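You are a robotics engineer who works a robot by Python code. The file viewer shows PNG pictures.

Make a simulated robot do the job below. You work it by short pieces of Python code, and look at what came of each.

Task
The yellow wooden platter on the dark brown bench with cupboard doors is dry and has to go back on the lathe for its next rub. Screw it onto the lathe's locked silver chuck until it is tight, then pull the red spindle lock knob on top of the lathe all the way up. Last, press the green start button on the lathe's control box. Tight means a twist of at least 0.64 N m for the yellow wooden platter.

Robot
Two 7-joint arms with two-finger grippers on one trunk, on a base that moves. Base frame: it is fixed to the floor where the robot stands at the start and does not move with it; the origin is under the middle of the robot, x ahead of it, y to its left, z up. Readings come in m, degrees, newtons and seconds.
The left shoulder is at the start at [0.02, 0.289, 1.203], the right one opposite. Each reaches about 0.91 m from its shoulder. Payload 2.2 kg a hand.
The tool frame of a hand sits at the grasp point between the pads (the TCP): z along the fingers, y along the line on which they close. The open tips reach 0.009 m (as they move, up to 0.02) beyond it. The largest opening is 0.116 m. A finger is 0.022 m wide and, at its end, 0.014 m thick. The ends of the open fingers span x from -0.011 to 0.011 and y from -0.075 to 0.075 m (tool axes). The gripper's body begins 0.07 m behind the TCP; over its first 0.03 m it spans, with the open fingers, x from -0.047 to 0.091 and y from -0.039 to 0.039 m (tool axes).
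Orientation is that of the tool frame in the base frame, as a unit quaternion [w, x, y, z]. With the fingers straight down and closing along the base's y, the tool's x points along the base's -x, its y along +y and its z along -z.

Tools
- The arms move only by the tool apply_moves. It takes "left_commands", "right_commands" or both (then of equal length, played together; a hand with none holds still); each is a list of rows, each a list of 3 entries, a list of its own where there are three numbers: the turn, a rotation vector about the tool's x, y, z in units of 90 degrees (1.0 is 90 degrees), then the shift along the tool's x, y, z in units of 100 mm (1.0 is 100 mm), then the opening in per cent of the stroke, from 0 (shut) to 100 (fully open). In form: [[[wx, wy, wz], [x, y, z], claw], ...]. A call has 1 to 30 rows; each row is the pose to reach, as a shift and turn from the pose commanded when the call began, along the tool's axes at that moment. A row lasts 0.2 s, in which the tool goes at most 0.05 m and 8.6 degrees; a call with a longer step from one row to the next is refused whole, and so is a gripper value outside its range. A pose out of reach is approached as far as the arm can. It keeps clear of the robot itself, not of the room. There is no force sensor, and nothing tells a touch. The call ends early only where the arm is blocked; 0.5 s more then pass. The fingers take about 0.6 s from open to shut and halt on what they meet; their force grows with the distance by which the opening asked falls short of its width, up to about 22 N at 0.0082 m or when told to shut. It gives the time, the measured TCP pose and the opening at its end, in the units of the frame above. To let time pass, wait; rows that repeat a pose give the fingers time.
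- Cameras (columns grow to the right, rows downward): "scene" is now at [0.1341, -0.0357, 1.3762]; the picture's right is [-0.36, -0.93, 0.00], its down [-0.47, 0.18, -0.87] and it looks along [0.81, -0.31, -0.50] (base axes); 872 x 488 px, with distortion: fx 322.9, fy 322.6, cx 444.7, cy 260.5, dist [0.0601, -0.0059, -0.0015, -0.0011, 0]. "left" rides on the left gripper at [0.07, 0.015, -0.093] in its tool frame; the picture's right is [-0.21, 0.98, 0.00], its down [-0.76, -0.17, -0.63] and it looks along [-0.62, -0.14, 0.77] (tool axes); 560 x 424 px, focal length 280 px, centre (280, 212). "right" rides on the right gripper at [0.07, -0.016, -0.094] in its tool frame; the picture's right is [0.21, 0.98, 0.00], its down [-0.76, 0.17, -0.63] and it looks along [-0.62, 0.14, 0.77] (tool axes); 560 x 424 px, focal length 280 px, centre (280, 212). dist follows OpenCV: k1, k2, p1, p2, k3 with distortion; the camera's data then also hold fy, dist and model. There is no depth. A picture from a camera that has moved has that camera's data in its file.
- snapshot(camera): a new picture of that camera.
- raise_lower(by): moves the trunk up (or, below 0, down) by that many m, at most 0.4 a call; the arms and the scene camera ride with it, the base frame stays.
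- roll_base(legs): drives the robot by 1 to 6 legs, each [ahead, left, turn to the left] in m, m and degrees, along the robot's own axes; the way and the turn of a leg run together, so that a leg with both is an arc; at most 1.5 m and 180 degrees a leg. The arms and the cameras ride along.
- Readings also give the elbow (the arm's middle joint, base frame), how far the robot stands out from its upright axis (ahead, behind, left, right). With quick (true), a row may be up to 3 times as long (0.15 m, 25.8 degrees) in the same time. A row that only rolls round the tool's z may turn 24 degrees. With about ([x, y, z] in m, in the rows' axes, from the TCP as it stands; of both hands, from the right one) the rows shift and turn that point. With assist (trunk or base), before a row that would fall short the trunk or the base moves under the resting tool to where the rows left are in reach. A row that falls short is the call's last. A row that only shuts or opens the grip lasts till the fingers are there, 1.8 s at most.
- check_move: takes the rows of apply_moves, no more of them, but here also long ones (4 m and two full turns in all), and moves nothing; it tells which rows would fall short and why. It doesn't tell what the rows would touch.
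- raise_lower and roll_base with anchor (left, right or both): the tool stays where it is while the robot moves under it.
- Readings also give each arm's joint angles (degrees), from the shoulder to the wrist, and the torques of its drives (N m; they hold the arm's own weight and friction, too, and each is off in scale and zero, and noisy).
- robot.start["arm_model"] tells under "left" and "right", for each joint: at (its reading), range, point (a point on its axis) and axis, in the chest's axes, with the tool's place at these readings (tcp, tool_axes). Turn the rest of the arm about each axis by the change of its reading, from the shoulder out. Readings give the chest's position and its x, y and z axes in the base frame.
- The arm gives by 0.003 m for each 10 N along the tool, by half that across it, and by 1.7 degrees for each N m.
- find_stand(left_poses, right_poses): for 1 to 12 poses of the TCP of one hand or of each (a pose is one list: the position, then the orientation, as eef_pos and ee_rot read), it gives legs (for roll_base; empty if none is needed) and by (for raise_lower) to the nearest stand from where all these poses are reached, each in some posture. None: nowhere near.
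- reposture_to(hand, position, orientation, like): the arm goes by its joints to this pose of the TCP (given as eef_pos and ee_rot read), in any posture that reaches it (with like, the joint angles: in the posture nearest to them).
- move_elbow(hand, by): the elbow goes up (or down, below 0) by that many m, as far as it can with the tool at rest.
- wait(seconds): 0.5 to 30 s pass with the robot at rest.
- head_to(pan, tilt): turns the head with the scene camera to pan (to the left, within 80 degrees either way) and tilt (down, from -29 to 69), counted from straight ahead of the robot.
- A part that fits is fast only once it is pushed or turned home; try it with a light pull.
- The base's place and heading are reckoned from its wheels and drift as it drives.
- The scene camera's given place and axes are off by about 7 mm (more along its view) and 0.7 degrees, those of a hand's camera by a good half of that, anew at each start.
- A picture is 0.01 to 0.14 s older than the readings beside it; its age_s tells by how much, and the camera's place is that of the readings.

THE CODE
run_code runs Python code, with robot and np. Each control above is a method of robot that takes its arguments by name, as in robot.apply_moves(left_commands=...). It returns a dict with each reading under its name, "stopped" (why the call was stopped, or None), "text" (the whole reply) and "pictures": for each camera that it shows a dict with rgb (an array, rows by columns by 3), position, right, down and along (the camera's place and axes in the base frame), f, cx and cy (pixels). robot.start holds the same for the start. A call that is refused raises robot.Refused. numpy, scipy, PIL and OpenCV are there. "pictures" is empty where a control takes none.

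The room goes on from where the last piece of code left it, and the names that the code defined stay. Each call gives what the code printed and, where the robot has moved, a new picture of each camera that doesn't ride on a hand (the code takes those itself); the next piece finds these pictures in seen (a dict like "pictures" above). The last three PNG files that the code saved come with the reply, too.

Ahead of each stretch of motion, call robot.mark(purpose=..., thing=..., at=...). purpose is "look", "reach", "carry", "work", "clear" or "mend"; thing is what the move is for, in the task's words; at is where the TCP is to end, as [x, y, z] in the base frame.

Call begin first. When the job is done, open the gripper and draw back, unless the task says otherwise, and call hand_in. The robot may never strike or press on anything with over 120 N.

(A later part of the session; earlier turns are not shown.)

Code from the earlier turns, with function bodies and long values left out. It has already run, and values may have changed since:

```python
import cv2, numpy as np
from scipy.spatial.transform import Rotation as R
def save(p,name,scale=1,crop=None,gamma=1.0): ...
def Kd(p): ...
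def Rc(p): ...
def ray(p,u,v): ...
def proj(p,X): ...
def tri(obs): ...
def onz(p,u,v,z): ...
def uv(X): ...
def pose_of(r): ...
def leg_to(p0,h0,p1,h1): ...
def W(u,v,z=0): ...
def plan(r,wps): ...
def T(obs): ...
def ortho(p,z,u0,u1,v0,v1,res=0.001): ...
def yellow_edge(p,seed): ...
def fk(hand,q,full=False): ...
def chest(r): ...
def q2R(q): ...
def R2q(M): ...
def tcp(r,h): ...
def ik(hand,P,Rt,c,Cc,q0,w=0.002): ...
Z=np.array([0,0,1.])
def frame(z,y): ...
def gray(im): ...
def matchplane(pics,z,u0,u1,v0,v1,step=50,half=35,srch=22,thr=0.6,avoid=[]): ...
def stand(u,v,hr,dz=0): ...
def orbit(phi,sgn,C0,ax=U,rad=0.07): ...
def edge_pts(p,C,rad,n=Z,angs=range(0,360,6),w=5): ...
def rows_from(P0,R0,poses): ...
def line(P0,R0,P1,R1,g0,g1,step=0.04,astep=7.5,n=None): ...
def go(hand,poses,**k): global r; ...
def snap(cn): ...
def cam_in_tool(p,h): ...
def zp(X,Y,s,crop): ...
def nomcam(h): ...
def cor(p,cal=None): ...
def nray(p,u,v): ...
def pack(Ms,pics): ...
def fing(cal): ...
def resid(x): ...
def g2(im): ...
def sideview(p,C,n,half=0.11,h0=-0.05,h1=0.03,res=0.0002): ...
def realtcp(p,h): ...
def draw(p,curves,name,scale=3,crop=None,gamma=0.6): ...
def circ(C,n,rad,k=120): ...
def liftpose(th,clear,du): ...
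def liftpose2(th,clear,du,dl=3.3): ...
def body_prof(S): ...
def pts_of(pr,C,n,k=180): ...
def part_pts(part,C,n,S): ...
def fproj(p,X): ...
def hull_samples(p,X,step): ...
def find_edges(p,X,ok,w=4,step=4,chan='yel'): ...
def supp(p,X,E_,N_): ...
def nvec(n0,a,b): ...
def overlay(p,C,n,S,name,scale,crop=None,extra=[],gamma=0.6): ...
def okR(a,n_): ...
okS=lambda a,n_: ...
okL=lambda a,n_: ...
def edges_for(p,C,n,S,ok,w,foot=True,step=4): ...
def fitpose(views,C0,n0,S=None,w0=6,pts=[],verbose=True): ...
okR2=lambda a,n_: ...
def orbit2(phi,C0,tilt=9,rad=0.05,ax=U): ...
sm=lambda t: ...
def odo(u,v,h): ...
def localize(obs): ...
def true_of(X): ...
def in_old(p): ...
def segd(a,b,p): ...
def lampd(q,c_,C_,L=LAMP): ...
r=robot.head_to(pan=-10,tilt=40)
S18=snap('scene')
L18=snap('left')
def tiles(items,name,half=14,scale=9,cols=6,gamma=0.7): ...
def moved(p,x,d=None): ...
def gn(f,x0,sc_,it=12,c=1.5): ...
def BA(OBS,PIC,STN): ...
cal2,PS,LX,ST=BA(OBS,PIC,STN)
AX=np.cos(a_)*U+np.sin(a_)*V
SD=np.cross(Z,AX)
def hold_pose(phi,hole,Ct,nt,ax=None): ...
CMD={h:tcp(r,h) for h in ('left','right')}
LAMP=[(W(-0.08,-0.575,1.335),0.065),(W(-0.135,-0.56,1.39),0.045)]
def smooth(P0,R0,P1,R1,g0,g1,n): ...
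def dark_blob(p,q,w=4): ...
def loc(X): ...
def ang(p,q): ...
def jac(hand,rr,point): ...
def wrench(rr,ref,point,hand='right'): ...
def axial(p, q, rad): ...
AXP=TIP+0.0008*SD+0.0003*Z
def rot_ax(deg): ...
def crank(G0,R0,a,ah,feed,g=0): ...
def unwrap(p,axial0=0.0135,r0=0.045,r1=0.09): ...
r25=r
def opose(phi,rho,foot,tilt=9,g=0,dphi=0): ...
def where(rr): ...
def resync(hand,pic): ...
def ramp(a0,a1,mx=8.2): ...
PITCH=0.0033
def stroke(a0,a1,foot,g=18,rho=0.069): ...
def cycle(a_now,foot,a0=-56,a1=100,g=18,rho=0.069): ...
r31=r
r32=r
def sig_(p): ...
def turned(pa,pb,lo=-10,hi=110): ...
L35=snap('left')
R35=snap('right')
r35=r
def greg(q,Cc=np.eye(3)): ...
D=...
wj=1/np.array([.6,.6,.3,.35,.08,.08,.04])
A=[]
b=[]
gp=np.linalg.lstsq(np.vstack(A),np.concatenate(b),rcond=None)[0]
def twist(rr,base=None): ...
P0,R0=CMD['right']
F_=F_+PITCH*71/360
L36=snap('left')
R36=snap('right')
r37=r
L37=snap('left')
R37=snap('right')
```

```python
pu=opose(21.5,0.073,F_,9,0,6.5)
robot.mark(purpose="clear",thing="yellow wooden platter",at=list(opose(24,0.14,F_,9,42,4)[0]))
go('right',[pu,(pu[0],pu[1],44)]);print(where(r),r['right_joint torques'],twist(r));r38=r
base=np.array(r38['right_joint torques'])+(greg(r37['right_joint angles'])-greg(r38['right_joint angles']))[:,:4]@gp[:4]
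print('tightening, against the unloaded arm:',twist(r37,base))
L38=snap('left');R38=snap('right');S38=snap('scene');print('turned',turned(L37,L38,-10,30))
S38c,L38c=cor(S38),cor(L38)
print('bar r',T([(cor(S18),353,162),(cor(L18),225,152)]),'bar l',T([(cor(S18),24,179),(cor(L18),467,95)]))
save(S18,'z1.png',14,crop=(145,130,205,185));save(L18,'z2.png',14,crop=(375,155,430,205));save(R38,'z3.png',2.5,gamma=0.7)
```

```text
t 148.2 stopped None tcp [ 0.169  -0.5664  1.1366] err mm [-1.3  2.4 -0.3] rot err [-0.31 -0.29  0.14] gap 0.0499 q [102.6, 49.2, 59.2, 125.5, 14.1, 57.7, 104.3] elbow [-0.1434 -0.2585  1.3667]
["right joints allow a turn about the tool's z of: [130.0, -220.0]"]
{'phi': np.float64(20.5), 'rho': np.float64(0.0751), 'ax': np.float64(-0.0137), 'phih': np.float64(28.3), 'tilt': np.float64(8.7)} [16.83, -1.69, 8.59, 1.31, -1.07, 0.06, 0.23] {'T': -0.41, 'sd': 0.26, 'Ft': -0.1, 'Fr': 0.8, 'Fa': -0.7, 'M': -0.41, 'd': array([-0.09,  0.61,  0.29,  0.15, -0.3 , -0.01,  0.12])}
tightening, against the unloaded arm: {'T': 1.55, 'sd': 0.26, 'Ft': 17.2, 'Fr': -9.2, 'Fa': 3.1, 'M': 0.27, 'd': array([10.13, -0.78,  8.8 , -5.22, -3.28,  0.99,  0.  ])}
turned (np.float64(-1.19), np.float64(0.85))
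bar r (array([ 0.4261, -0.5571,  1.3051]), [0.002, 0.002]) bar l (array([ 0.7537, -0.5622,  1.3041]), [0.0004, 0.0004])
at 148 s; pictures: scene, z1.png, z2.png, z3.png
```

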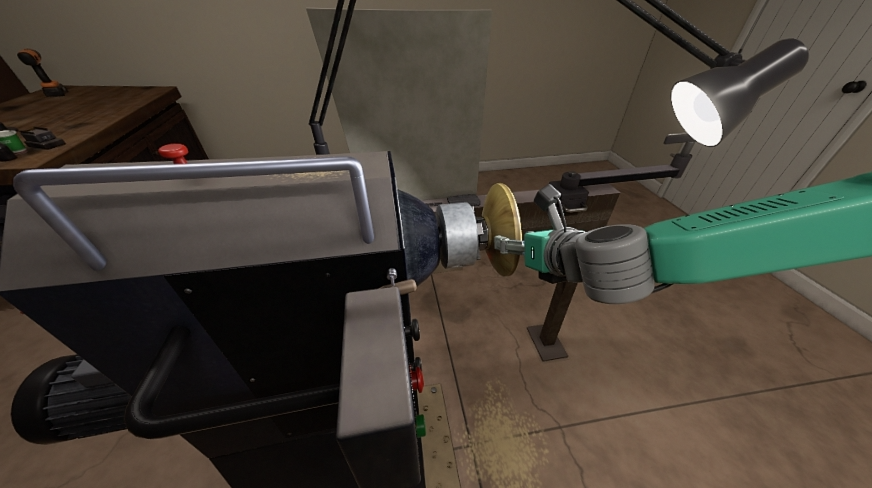

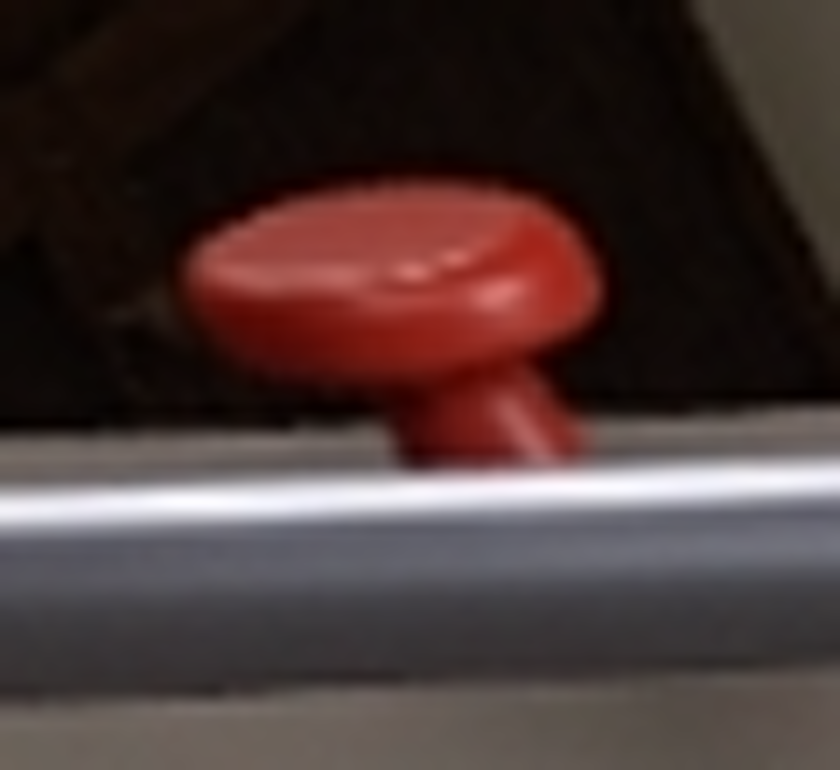

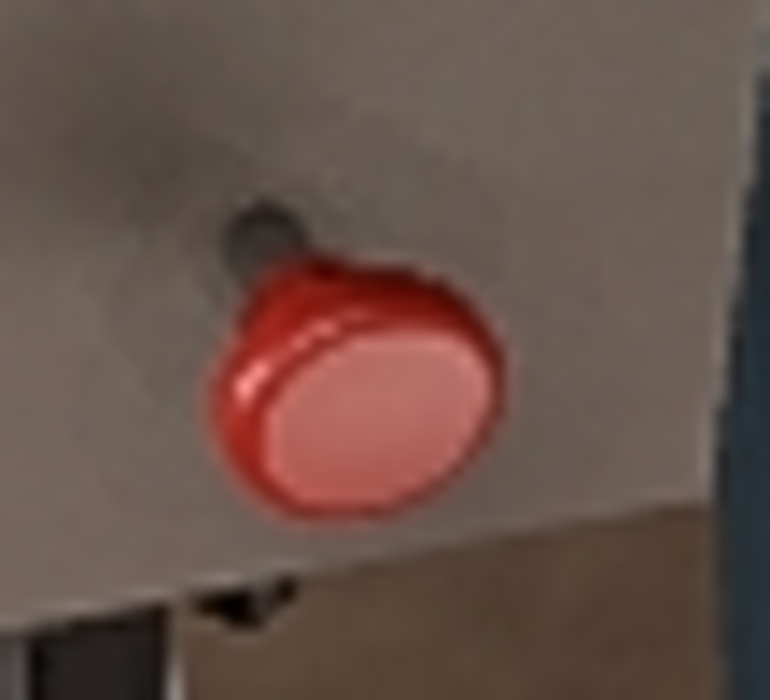

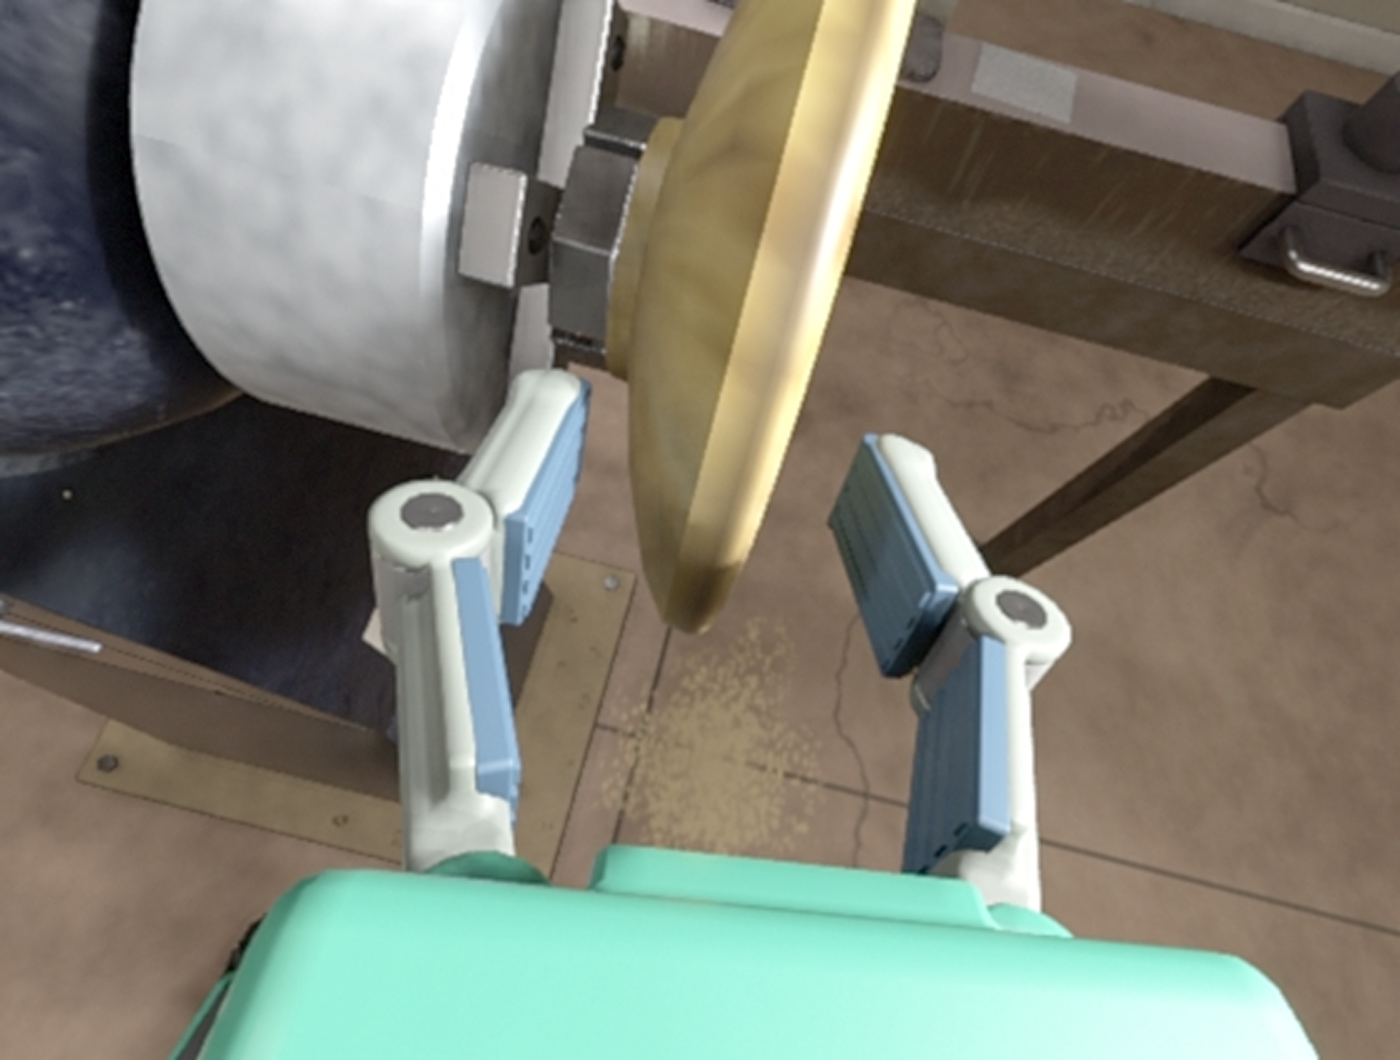

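```python
KN=LX['knob'].copy();BT=LX['green'].copy()
resync('left',L38);c,Cc=chest(r)
tl=np.radians(12);zk=-np.sin(tl)*SD-np.cos(tl)*Z;Rk=frame(zk,AX);Pk=KN-0.0055*Z
Rb=frame(AX,-SD);Pb=BT-(0.02+0.045)*AX
N=15
pl_=smooth(*CMD['left'],Pk-0.075*zk,Rk,100,55,N)
P0,R0=CMD['right'];Pr=P0-0.045*R0[:,2]
pr_=[(P0-0.012*R0[:,2],R0,44),(P0-0.032*R0[:,2],R0,44)]
rv=R.from_matrix(R0.T@Rb).as_rotvec();print(np.degrees(np.linalg.norm(rv)))
for i in range(1,N-1):
    t=i/(N-2);s1=0.6*t+0.4*sm(t);a=P0-0.032*R0[:,2];ctrl=P0-0.10*R0[:,2]
    pr_.append(((1-s1)**2*a+2*s1*(1-s1)*ctrl+s1**2*Pb,R0@R.from_rotvec(rv*(0.85*t+0.15*sm(t))).as_matrix(),44*(1-np.clip((t-0.2)/0.6,0,1))))
q=r['right_joint angles']
for p_ in pr_[1::2]+[(BT-0.012*AX,Rb,0)]:
    q,e1,e2=ik('right',p_[0],p_[1],c,Cc,q);print(q,e1,e2,uv(p_[0]).round(3),uv(c+Cc@fk('right',q,True)[2][3]).round(2),round(lampd(q,c,Cc,LAMP),2))
q=r['left_joint angles']
for p_ in pl_[2::4]+[(Pk,Rk,0),(Pk+0.03*Z,Rk,0)]:
    q,e1,e2=ik('left',p_[0],p_[1],c,Cc,q);print(q,e1,e2,uv(p_[0]).round(3))
ext_l=[(Pk,Rk,55),(Pk+0.03*Z,Rk,0)];ext_r=[pr_[-1],(BT-0.012*AX,Rb,0)]
print(robot.check_move(left_commands=rows_from(*CMD['left'],pl_+ext_l),right_commands=rows_from(*CMD['right'],pr_+ext_r))['text'])
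```

```text
sync diff [-0.3 -2.1 -2.2]
84.90814244416833
[104.4  52.   58.9 130.2  14.5  59.3 103.5] 0.0 0.0 [ 0.166 -0.541  1.152] [-0.16 -0.24  1.37] 0.15
[103.7  59.7  58.  131.7   6.   44.6 100.8] 0.0 0.0 [ 0.166 -0.526  1.157] [-0.18 -0.21  1.36] 0.16
[ 99.8  66.7  59.7 132.1  -5.1  28.4 100.9] 0.0 0.0 [ 0.173 -0.501  1.158] [-0.21 -0.17  1.34] 0.17
[ 84.7  71.7  71.9 131.6 -22.8  13.  106.9] 0.0 0.0 [ 0.192 -0.466  1.15 ] [-0.22 -0.14  1.3 ] 0.19
[108.4  62.1  36.3 130.5 -90.   25.3 170. ] 0.0004 0.3 [ 0.222 -0.423  1.132] [-0.2  -0.19  1.36] 0.19
[115.9  27.5   7.5 128.4 -90.   65.9 170. ] 0.0017 1.0 [ 0.261 -0.378  1.106] [-0.05 -0.31  1.44] 0.13
[108.1  22.   10.6 124.  -99.   68.8 168.5] 0.0 0.0 [ 0.298 -0.337  1.079] [-0.02 -0.34  1.4 ] 0.12
[102.8  14.5  18.3 121.3 -95.   66.6 165.1] 0.0 0.0 [ 0.367 -0.322  1.067] [ 0.03 -0.36  1.37] 0.12
[ 156.5    5.9   36.6   60.4  -19.6 -101.3   28.6] 0.0 0.0 [ 0.555 -0.497  1.544]
[151.3  10.2  32.8  65.3 -25.4 -89.1  24.9] 0.0 0.0 [ 0.6   -0.563  1.475]
[143.3  13.5  29.3  64.4 -30.4 -78.3  20.8] 0.0 0.0 [ 0.648 -0.633  1.402]
[136.6  15.   27.7  60.3 -32.8 -72.5  17.5] 0.0 0.0 [ 0.68  -0.679  1.353]
[131.3  15.3  26.5  63.2 -34.3 -64.5  18.7] 0.0 0.0 [ 0.679 -0.694  1.28 ]
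[132.5  14.8  27.2  60.1 -33.5 -68.5  17.6] 0.0 0.0 [ 0.679 -0.694  1.31 ]
every row is in reach
at 148 s; pictures: scene
```

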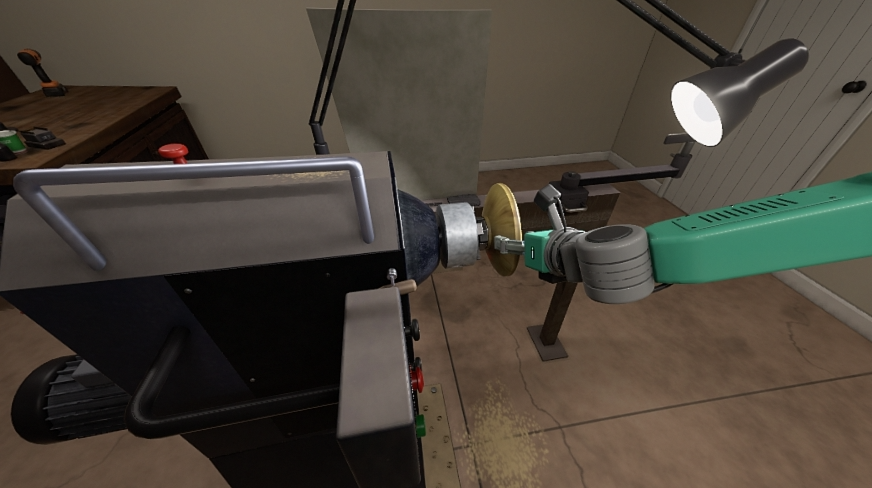

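```python
qs,_,_=ik('right',P0-0.035*R0[:,2],R0,c,Cc,r['right_joint angles'])
for roll in (-50,-30,30):
    Rb_=Rb@R.from_euler('z',roll,degrees=True).as_matrix()
    qe,e1,e2=ik('right',Pb,Rb_,c,Cc,[80,45,55,125,-90,50,120]);print(roll,qe,e1,e2,uv(Rb_[:,0]))
Rb_=Rb@R.from_euler('z',-45,degrees=True).as_matrix()
qe,e1,e2=ik('right',Pb,Rb_,c,Cc,[80,45,55,125,-90,50,120]);print(qs,qe)
for t in np.linspace(0,1,9):
    P,M,pts=fk('right',qs+(qe-qs)*t,True);Pw=c+Cc@P;tipw=Pw+0.02*(Cc@M)[:,2];d=tipw-AXP
    print(round(t,2),uv(tipw).round(3),'rho',round(np.hypot(d@SD,d[2]),3),uv((Cc@M)[:,2]).round(2))
```

```text
-50 [  95.1   40.6   31.9  121.7 -120.    46.7  128.1] 0.0 0.0 [0.0154 0.7659 0.6428]
-30 [  96.9   38.1   29.   121.7 -117.3   49.4  146.1] 0.0 0.0 [0.01   0.4999 0.866 ]
30 [ 36.3  57.1 105.7 121.7 -19.9 -29.   97.3] 0.0 0.0 [-0.01   -0.4999  0.866 ]
[104.6  52.3  58.9 130.8  14.7  59.5 103.4] [  95.6   39.9   31.2  121.7 -119.3   47.4  132.5]
0.0 [ 0.169 -0.556  1.144] rho 0.107 [ 0.14 -0.87 -0.46]
0.12 [ 0.187 -0.567  1.155] rho 0.102 [ 0.22 -0.93 -0.31]
0.25 [ 0.212 -0.566  1.163] rho 0.108 [ 0.33 -0.93 -0.17]
0.38 [ 0.241 -0.552  1.166] rho 0.122 [ 0.47 -0.88 -0.05]
0.5 [ 0.272 -0.525  1.162] rho 0.144 [ 0.62 -0.78  0.04]
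0.62 [ 0.3   -0.486  1.15 ] rho 0.176 [ 0.77 -0.64  0.09]
0.75 [ 0.322 -0.437  1.129] rho 0.221 [ 0.89 -0.46  0.09]
0.88 [ 0.335 -0.381  1.101] rho 0.275 [ 0.97 -0.24  0.06]
1.0 [ 0.334 -0.321  1.067] rho 0.337 [ 1.   -0.02  0.  ]
at 148 s; pictures: none, as the robot has not moved
```

```python
from scipy.spatial.transform import Slerp
ts=np.linspace(0,1,41);Ms=[Cc@fk('right',qs+(qe-qs)*t)[1] for t in ts];Ms[0]=R0;Ms[-1]=Rb_
arc=np.r_[0,np.cumsum([np.linalg.norm(R.from_matrix(a.T@b).as_rotvec()) for a,b in zip(Ms,Ms[1:])])];print(np.degrees(arc[-1]))
sl=Slerp(arc/arc[-1],R.from_matrix(Ms))
K=16;pr_=[(P0-0.012*R0[:,2],R0,44),(P0-0.032*R0[:,2],R0,44)]
for i in range(1,K+1):
    t=i/K;s1=0.7*t+0.3*sm(t);a=P0-0.032*R0[:,2];ctrl=P0-0.085*R0[:,2]-0.02*Z
    pr_.append(((1-s1)**2*a+2*s1*(1-s1)*ctrl+s1**2*Pb,sl(min(1,0.88*t+0.12*sm(t))).as_matrix(),44*(1-np.clip((t-0.2)/0.6,0,1))))
q=r['right_joint angles'];pv=(P0,R0)
for p_ in pr_:
    q,e1,e2=ik('right',p_[0],p_[1],c,Cc,q);tipw=p_[0]+0.02*p_[1][:,2];d=tipw-AXP
    print(q,e1,uv(tipw).round(3),'rho',round(np.hypot(d@SD,d[2]),3),'wrist',uv(p_[0]-0.207*p_[1][:,2]).round(2),'step',round(np.linalg.norm(p_[0]-pv[0]),3),round(np.degrees(np.linalg.norm(R.from_matrix(pv[1].T@p_[1]).as_rotvec())),1));pv=p_
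pl_=smooth(*CMD['left'],Pk-0.075*zk,Rk,100,55,len(pr_))
print(robot.check_move(left_commands=rows_from(*CMD['left'],pl_+ext_l),right_commands=rows_from(*CMD['right'],pr_+[pr_[-1],(BT-0.012*AX,Rb_,0)]))['text'])
```

```text
107.3607322688875
[103.   50.1  59.1 126.6  13.9  57.6 104. ] 0.0 [ 0.171 -0.576  1.133] rho 0.084 wrist [ 0.14 -0.38  1.24] step 0.012 0.0
[104.4  52.   58.9 130.2  14.6  59.3 103.5] 0.0 [ 0.169 -0.558  1.142] rho 0.103 wrist [ 0.14 -0.36  1.25] step 0.02 0.0
[102.1  53.9  58.2 131.5   5.2  58.8 104. ] 0.0 [ 0.169 -0.554  1.144] rho 0.108 wrist [ 0.13 -0.35  1.23] step 0.005 6.0
[ 99.7  55.7  57.5 132.4  -4.6  57.7 104.3] 0.0 [ 0.17  -0.549  1.146] rho 0.113 wrist [ 0.12 -0.34  1.22] step 0.006 6.3
[ 97.3  57.7  56.8 132.8 -14.7  55.8 104.9] 0.0 [ 0.173 -0.542  1.146] rho 0.12 wrist [ 0.11 -0.33  1.2 ] step 0.007 6.5
[ 94.8  59.6  56.1 132.8 -25.3  53.1 106. ] 0.0 [ 0.177 -0.533  1.146] rho 0.129 wrist [ 0.1  -0.32  1.18] step 0.009 6.7
[ 92.3  61.3  55.5 132.3 -36.2  50.1 108. ] 0.0 [ 0.183 -0.522  1.145] rho 0.138 wrist [ 0.09 -0.32  1.17] step 0.012 6.9
[ 90.1  62.7  55.  131.4 -47.6  47.  111. ] 0.0 [ 0.191 -0.509  1.142] rho 0.15 wrist [ 0.08 -0.31  1.15] step 0.014 7.0
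[ 88.2  63.5  54.4 130.3 -59.3  44.4 115. ] 0.0 [ 0.201 -0.494  1.139] rho 0.164 wrist [ 0.07 -0.31  1.14] step 0.017 7.1
[ 87.   63.8  53.3 129.1 -71.   42.5 119.7] 0.0 [ 0.212 -0.478  1.134] rho 0.179 wrist [ 0.06 -0.31  1.12] step 0.019 7.2
[ 86.5  63.3  51.7 127.8 -82.2  41.6 124.5] 0.0 [ 0.225 -0.459  1.128] rho 0.197 wrist [ 0.06 -0.3   1.11] step 0.022 7.2
[ 86.7  62.1  49.5 126.6 -92.2  41.4 128.7] 0.0 [ 0.24 -0.44  1.12] rho 0.216 wrist [ 0.06 -0.3   1.1 ] step 0.023 7.1
[  87.3   60.3   47.1  125.5 -100.8   41.7  131.9] 0.0 [ 0.256 -0.42   1.112] rho 0.236 wrist [ 0.06 -0.3   1.09] step 0.025 7.0
[  88.    57.9   44.8  124.6 -107.9   42.2  134.1] 0.0 [ 0.272 -0.399  1.103] rho 0.257 wrist [ 0.07 -0.31  1.08] step 0.026 6.9
[  88.8   55.1   42.7  123.7 -113.8   42.5  135.5] 0.0 [ 0.288 -0.378  1.094] rho 0.278 wrist [ 0.07 -0.31  1.08] step 0.026 6.7
[  89.4   51.9   41.   123.  -118.6   42.5  136.3] 0.0 [ 0.304 -0.358  1.085] rho 0.299 wrist [ 0.08 -0.31  1.07] step 0.026 6.5
[  90.1   48.5   39.5  122.3 -122.6   42.3  136.9] 0.0 [ 0.32  -0.339  1.076] rho 0.319 wrist [ 0.09 -0.31  1.07] step 0.024 6.3
[  90.9   44.9   38.2  121.7 -126.    41.9  137.6] 0.0 [ 0.334 -0.321  1.067] rho 0.337 wrist [ 0.11 -0.32  1.07] step 0.023 6.0
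every row is in reach
at 148 s; pictures: scene
```

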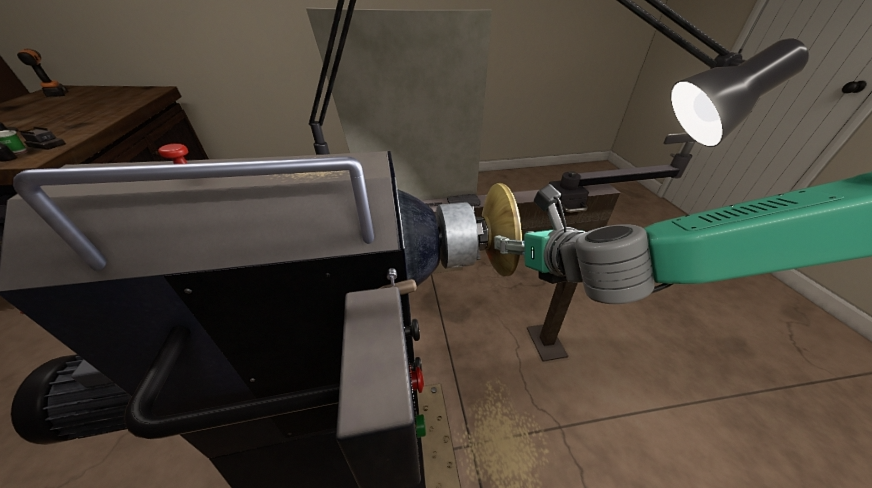

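```python
robot.mark(purpose="reach",thing="red spindle lock knob",at=list(Pk))
r=robot.apply_moves(left_commands=rows_from(*CMD['left'],pl_),right_commands=rows_from(*CMD['right'],pr_))
CMD['left']=pl_[-1][:2];CMD['right']=pr_[-1][:2];print(r['text'])
for h in ('left','right'): print(h,(uv(tcp(r,h)[0]-CMD[h][0])*1000).round(1))
L39=snap('left');R39=snap('right');S39=snap('scene')
L39c,R39c,S39c=cor(L39),cor(R39),cor(S39)
draw(L39c,[(circ(KN,Z,0.014,40),(0,255,0)),(circ(KN-0.006*Z,Z,0.017,40),(0,255,255)),(circ(KN-0.039*Z,Z,0.005,20),(255,255,0))],'z1.png',3,gamma=0.8)
draw(R39c,[(circ(BT,AX,0.011,40),(255,0,255))],'z2.png',3,gamma=0.8);
```

```text
t: 154.2
left_eef_pos: [0.9593, -0.0405, 1.3542]
left_ee_rot: [0.096, 0.41, 0.906, -0.042]
left_finger_gap: 0.0626
left_joint angles: [137.7, 15.1, 27.5, 61.3, -32.7, -72.5, 17.7]
left_joint torques: [22.03, -1.1, 3.31, -7.36, -0.19, 0.24, -0.09]
left_elbow: [0.776, 0.298, 1.5663]
right_eef_pos: [0.4468, -0.0244, 1.0676]
right_ee_rot: [0.022, 0.518, 0.48, 0.708]
right_finger_gap: 0.0
right_joint angles: [88.5, 47.4, 41.4, 122.7, -128.7, 39.5, 139.2]
right_joint torques: [14.34, -0.65, 6.31, 5.03, 0.1, 1.15, 0.11]
right_elbow: [0.0755, -0.2879, 1.2928]
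left joints allow a turn about the tool's z of: [200.0, -190.0]
right joints allow a turn about the tool's z of: [40.0, -340.0]
trunk travel left (down, up): [-0.467, 0.023]
robot x, y, heading: [0.3093, 0.2733, -50.0]
stands out: [0.687, 0.312, 0.444, 0.625]
chest position: [0.3147, 0.2702, 1.3228]
chest axes: [[0.6408, -0.7677, -0.0041], [0.7677, 0.6408, 0.0006], [0.0022, -0.0036, 1.0]]
head pan, tilt: [-9.9, 40.0]
left [0.3 0.6 0.9]
right [-1.2  0.6  0.5]
at 154 s; pictures: scene, z1.png, z2.png
```

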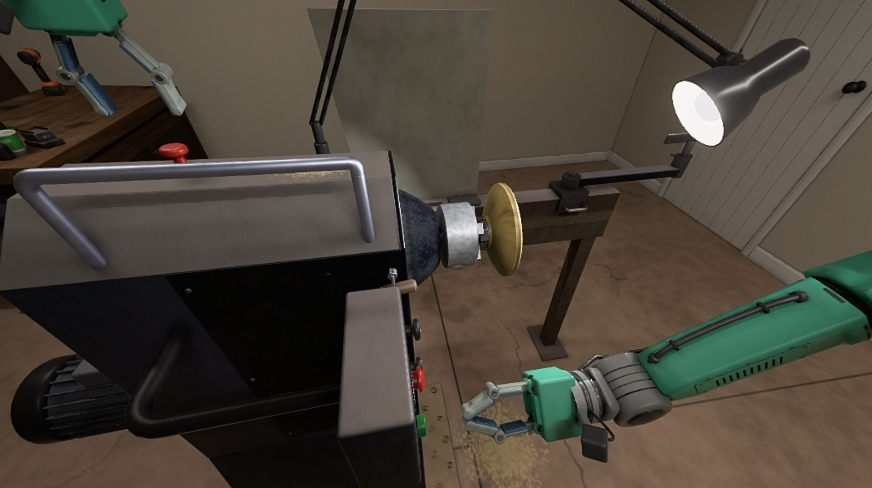

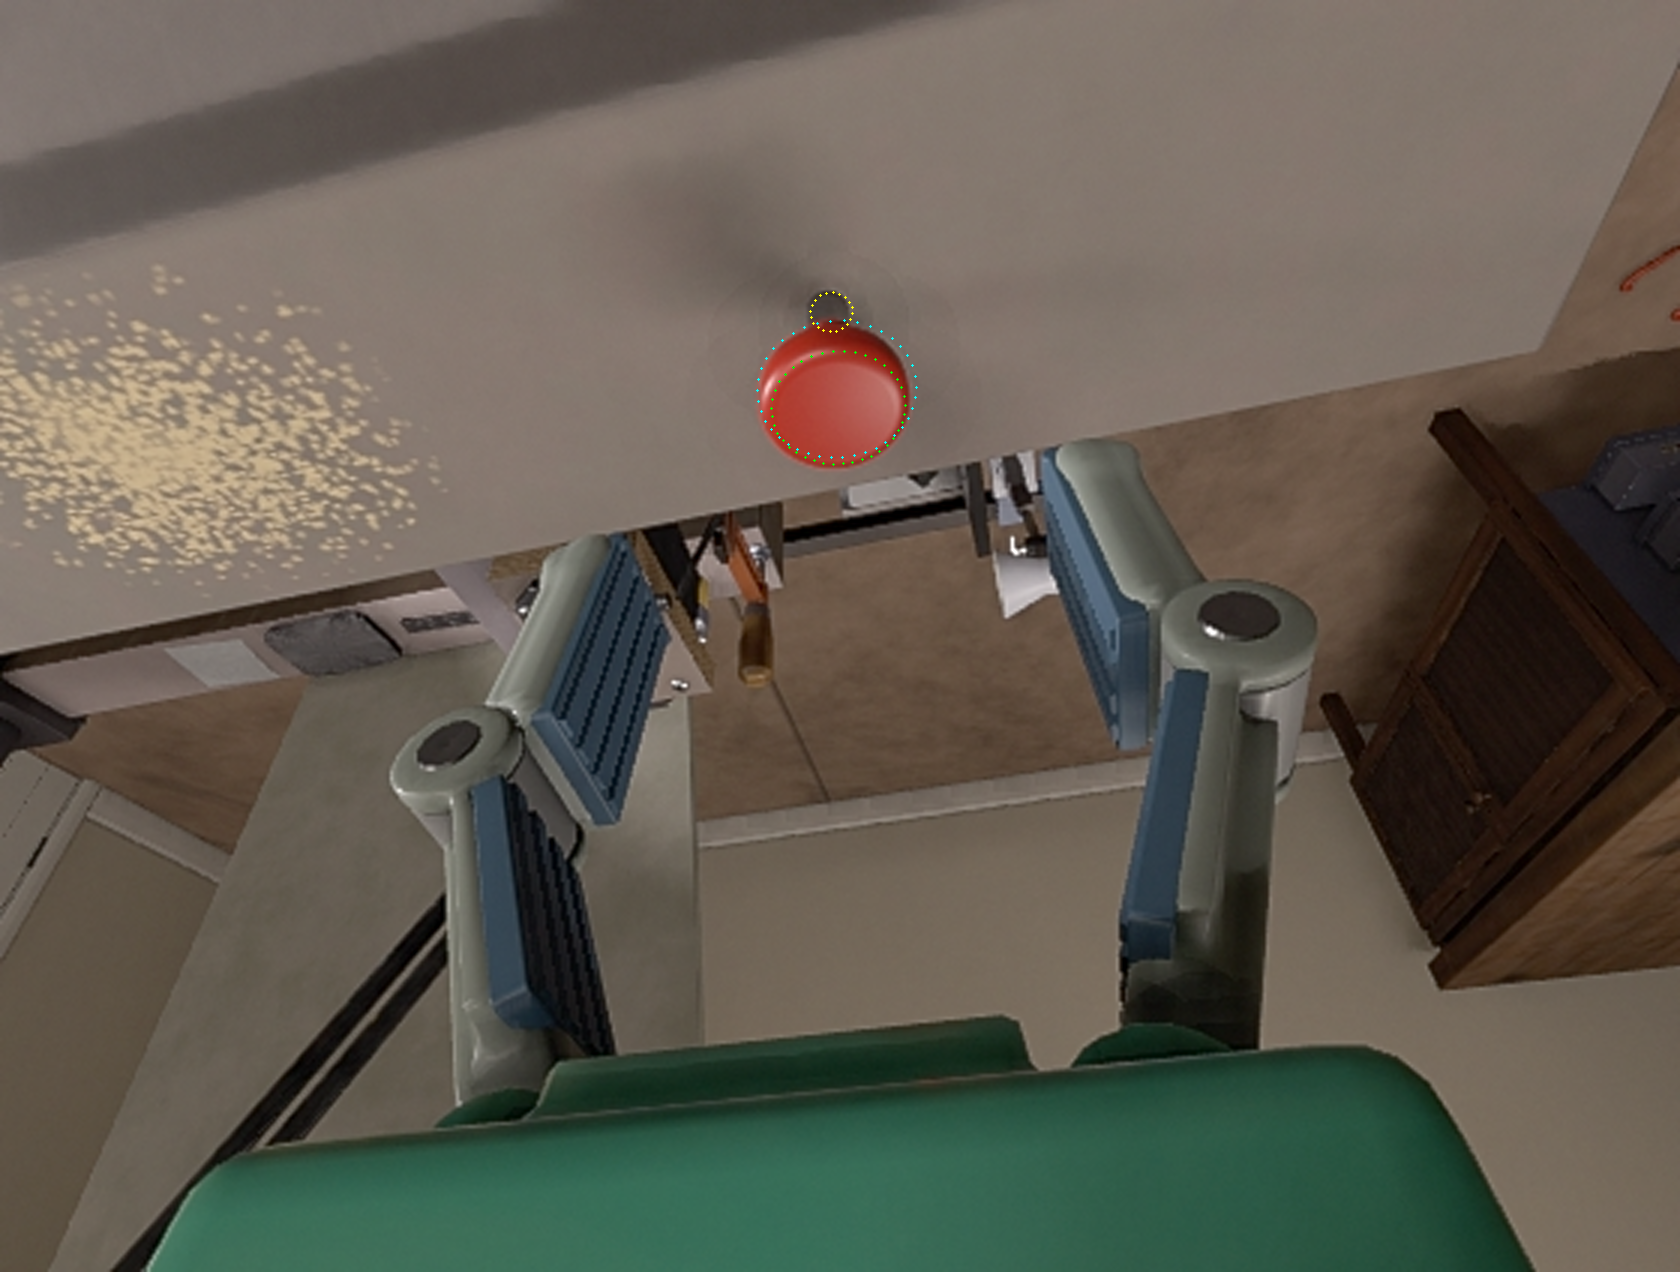

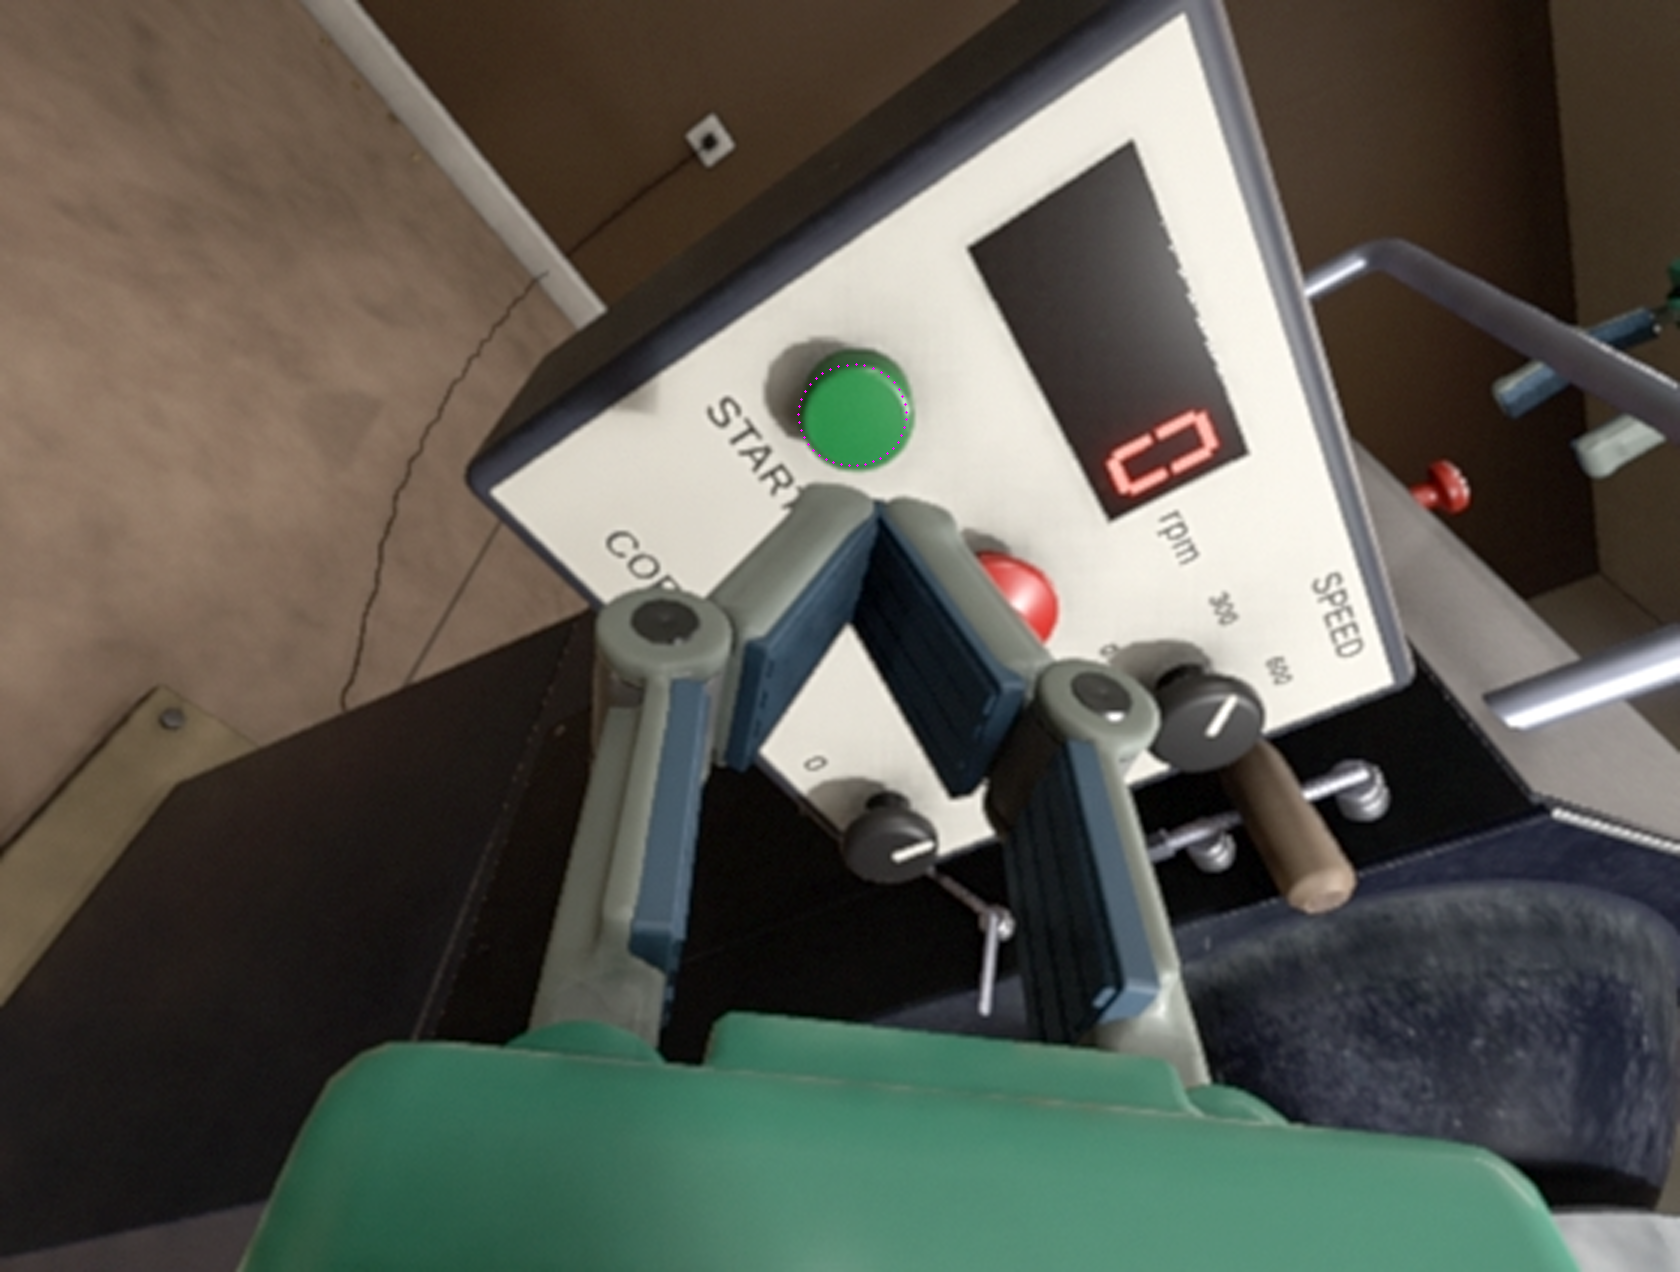

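```python
print(CMD['left'], Pk, zk, Rk)
print([k for k in r.keys()])
L40=snap('left'); save(L40,'L40.png',2)
```

```text
(array([ 0.9595, -0.0411,  1.3533]), array([[-0.6462,  0.7507,  0.1374],
       [ 0.7343,  0.6607, -0.1561],
       [-0.2079, -0.    , -0.9781]])) [ 0.9698 -0.0528  1.28  ] [ 0.1374 -0.1561 -0.9781] [[-0.6462  0.7507  0.1374]
 [ 0.7343  0.6607 -0.1561]
 [-0.2079 -0.     -0.9781]]
['stopped', 'text', 't', 'left_eef_pos', 'left_ee_rot', 'left_finger_gap', 'left_joint angles', 'left_joint torques', 'left_elbow', 'right_eef_pos', 'right_ee_rot', 'right_finger_gap', 'right_joint angles', 'right_joint torques', 'right_elbow', "left joints allow a turn about the tool's z of", "right joints allow a turn about the tool's z of", 'trunk travel left (down, up)', 'robot x, y, heading', 'stands out', 'chest position', 'chest axes', 'head pan, tilt', 'pictures']
at 154 s; pictures: L40.png
```

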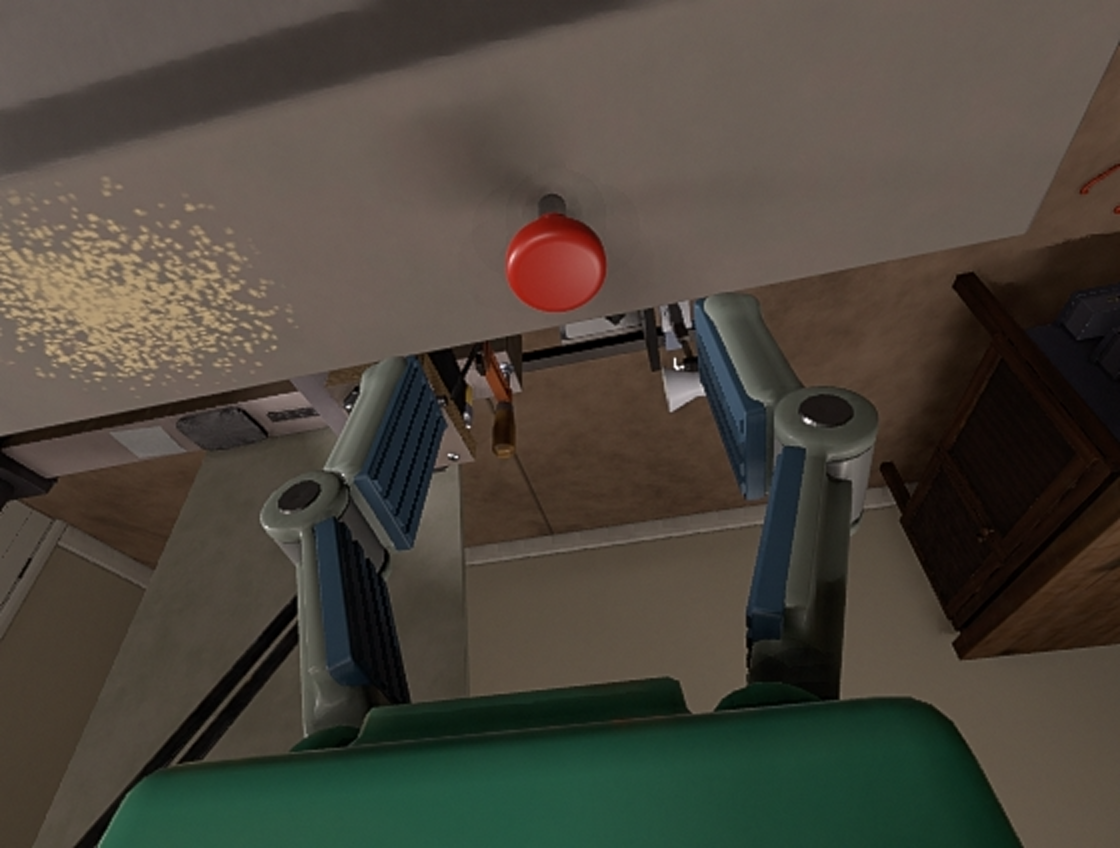

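```python
robot.mark(purpose='reach',thing='red spindle lock knob',at=[float(x) for x in Pk])
P0,R0=CMD['left']
go('left',smooth(P0,R0,Pk,Rk,55,48,4))
rk0=r
print(r['left_joint torques'])
L41=snap('left'); save(L41,'L41.png',2)
R41=snap('right'); save(R41,'R41.png',5,crop=(420,100,560,230),gamma=0.7)
```

```text
t 155.5 stopped None tcp [ 0.6803 -0.6951  1.2806] err mm [ 1.  -1.   0.6] rot err [-0.24  0.02  0.07] gap 0.0546 q [132.8, 15.1, 25.4, 64.7, -33.5, -63.9, 18.7] elbow [ 0.7696 -0.3238  1.5443]
["left joints allow a turn about the tool's z of: [200.0, -190.0]"]
[23.01, -0.8, 3.56, -7.24, -0.15, 0.21, -0.05]
at 155 s; pictures: scene, L41.png, R41.png
```

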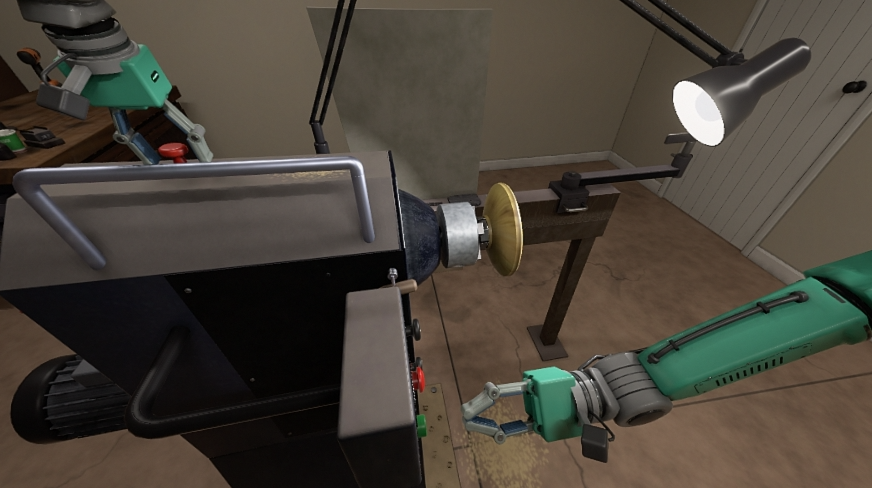

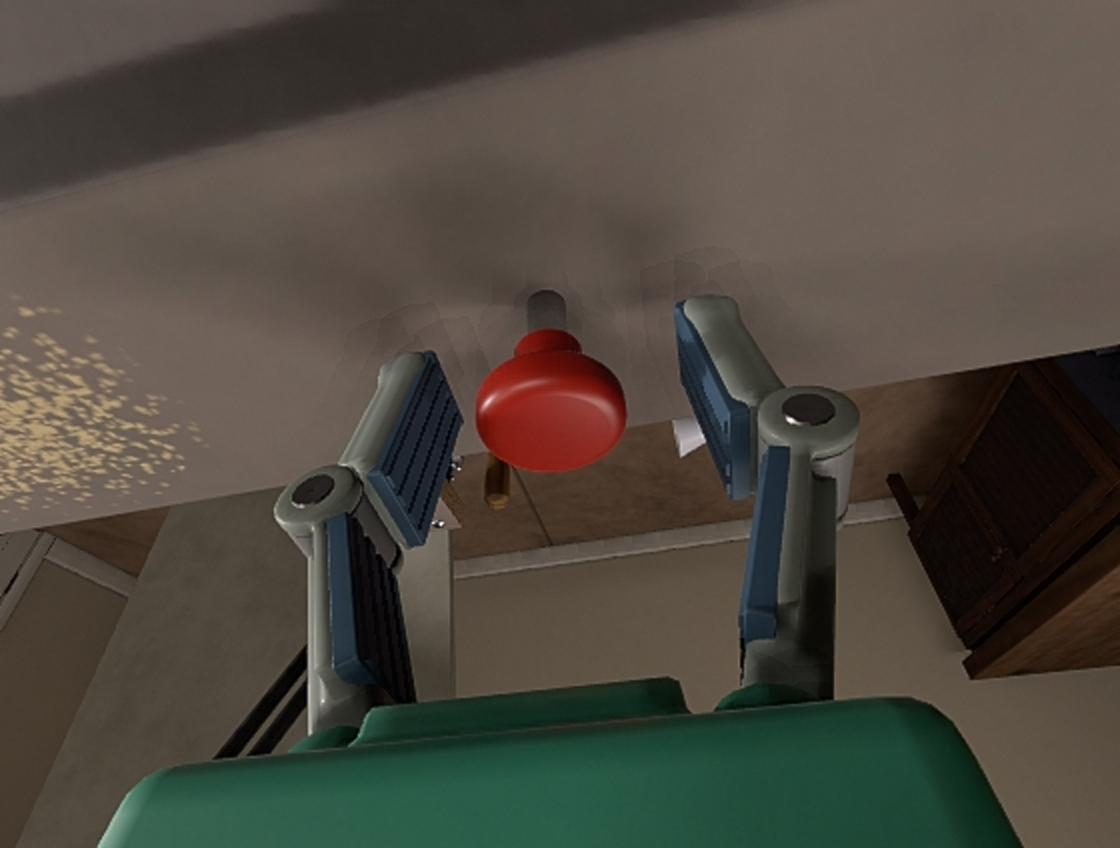

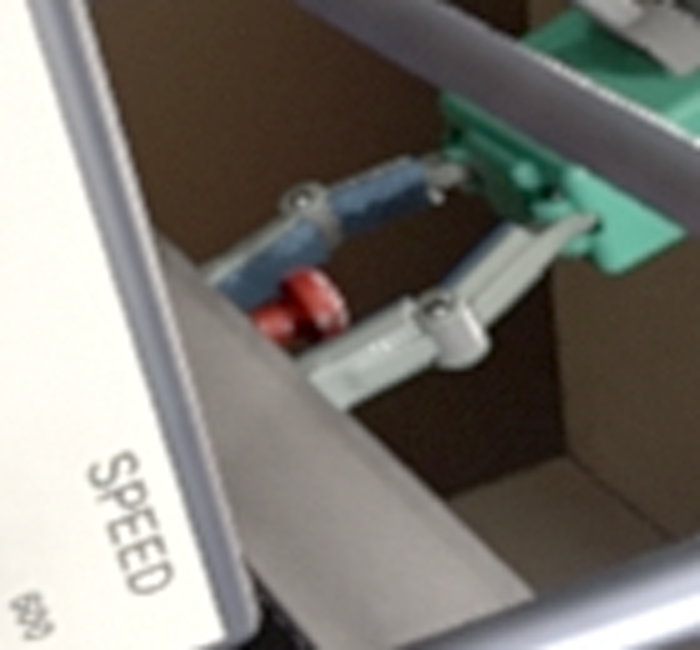

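```python
P,M=tcp(r,'left')
c=cor(L41)
im=draw(c,[(circ(KN-0.0055*Z,Z,0.0165,60),(0,255,0)),(np.array([P+M[:,1]*s for s in np.linspace(-0.027,0.027,28)]),(255,255,0)),(np.array([P+M[:,1]*s*0.0273+M[:,0]*t for s in(-1,1) for t in np.linspace(-0.011,0.011,12)]),(0,255,255))],'o.png',4,crop=(130,120,440,300))
print(M.T@(KN-0.0055*Z-P))
```

```text
[ 0.0011 -0.001   0.0004]
at 155 s; pictures: o.png
```

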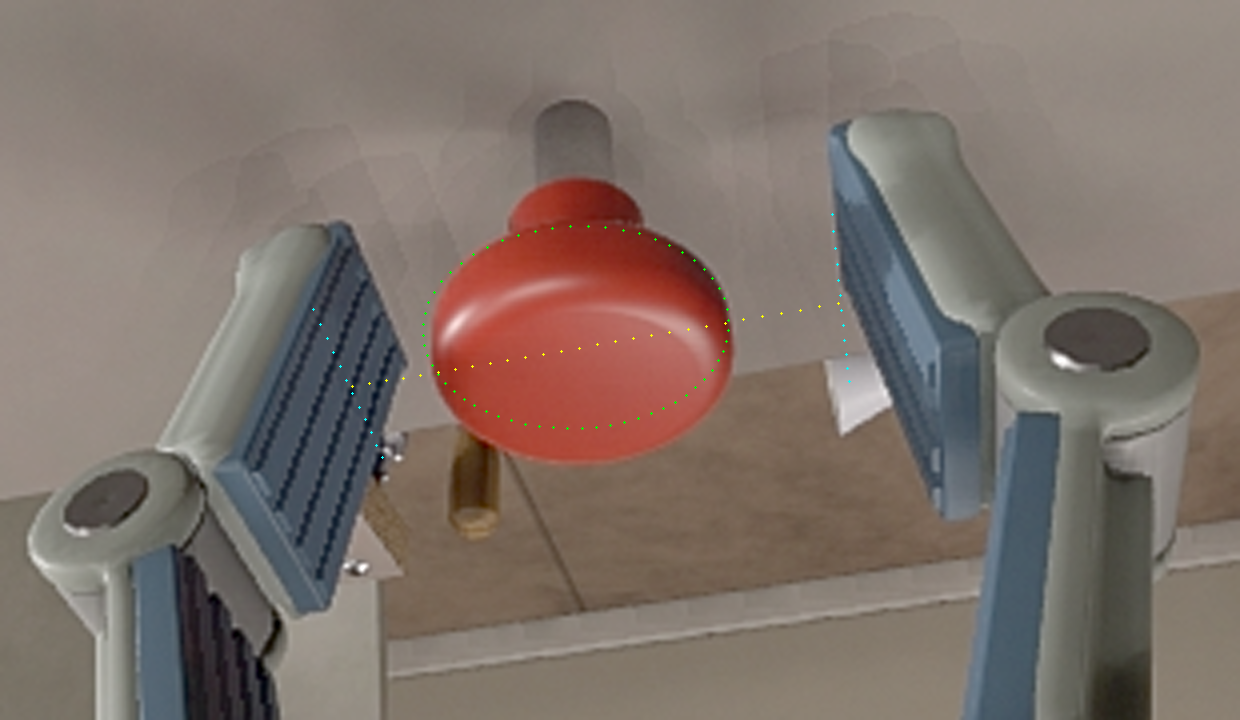

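```python
robot.mark(purpose='work',thing='red spindle lock knob',at=[float(x) for x in Pk+0.02*Z])
go('left',[(Pk,Rk,0)])
rk1=r; print(r['left_joint torques'], wrench(r,rk0,Pk,'left'))
L42=snap('left'); save(L42,'L42.png',2)
if 0.025<r['left_finger_gap']<0.04:
    go('left',[(Pk+Z*s,Rk,0) for s in (0.004,0.009,0.014)])
    rk2=r; print(r['left_joint torques'], wrench(r,rk0,tcp(r,'left')[0],'left'))
    L43=snap('left'); save(L43,'L43.png',2)
```

```text
t 156.4 stopped None tcp [ 0.6791 -0.6941  1.2811] err mm [-0.2  0.1  1.1] rot err [-0.08 -0.18  0.06] gap 0.0233 q [133.0, 15.2, 25.4, 65.1, -33.6, -63.5, 18.8] elbow [ 0.7696 -0.3238  1.5443]
["left joints allow a turn about the tool's z of: [200.0, -190.0]"]
[24.65, -0.02, 2.69, -8.75, -0.87, 0.44, -0.05] (array([ 3.1, -1.7,  2.3]), array([ 1.64,  0.78, -0.87, -1.51, -0.72,  0.23,  0.  ]))
at 156 s; pictures: scene, L42.png
```

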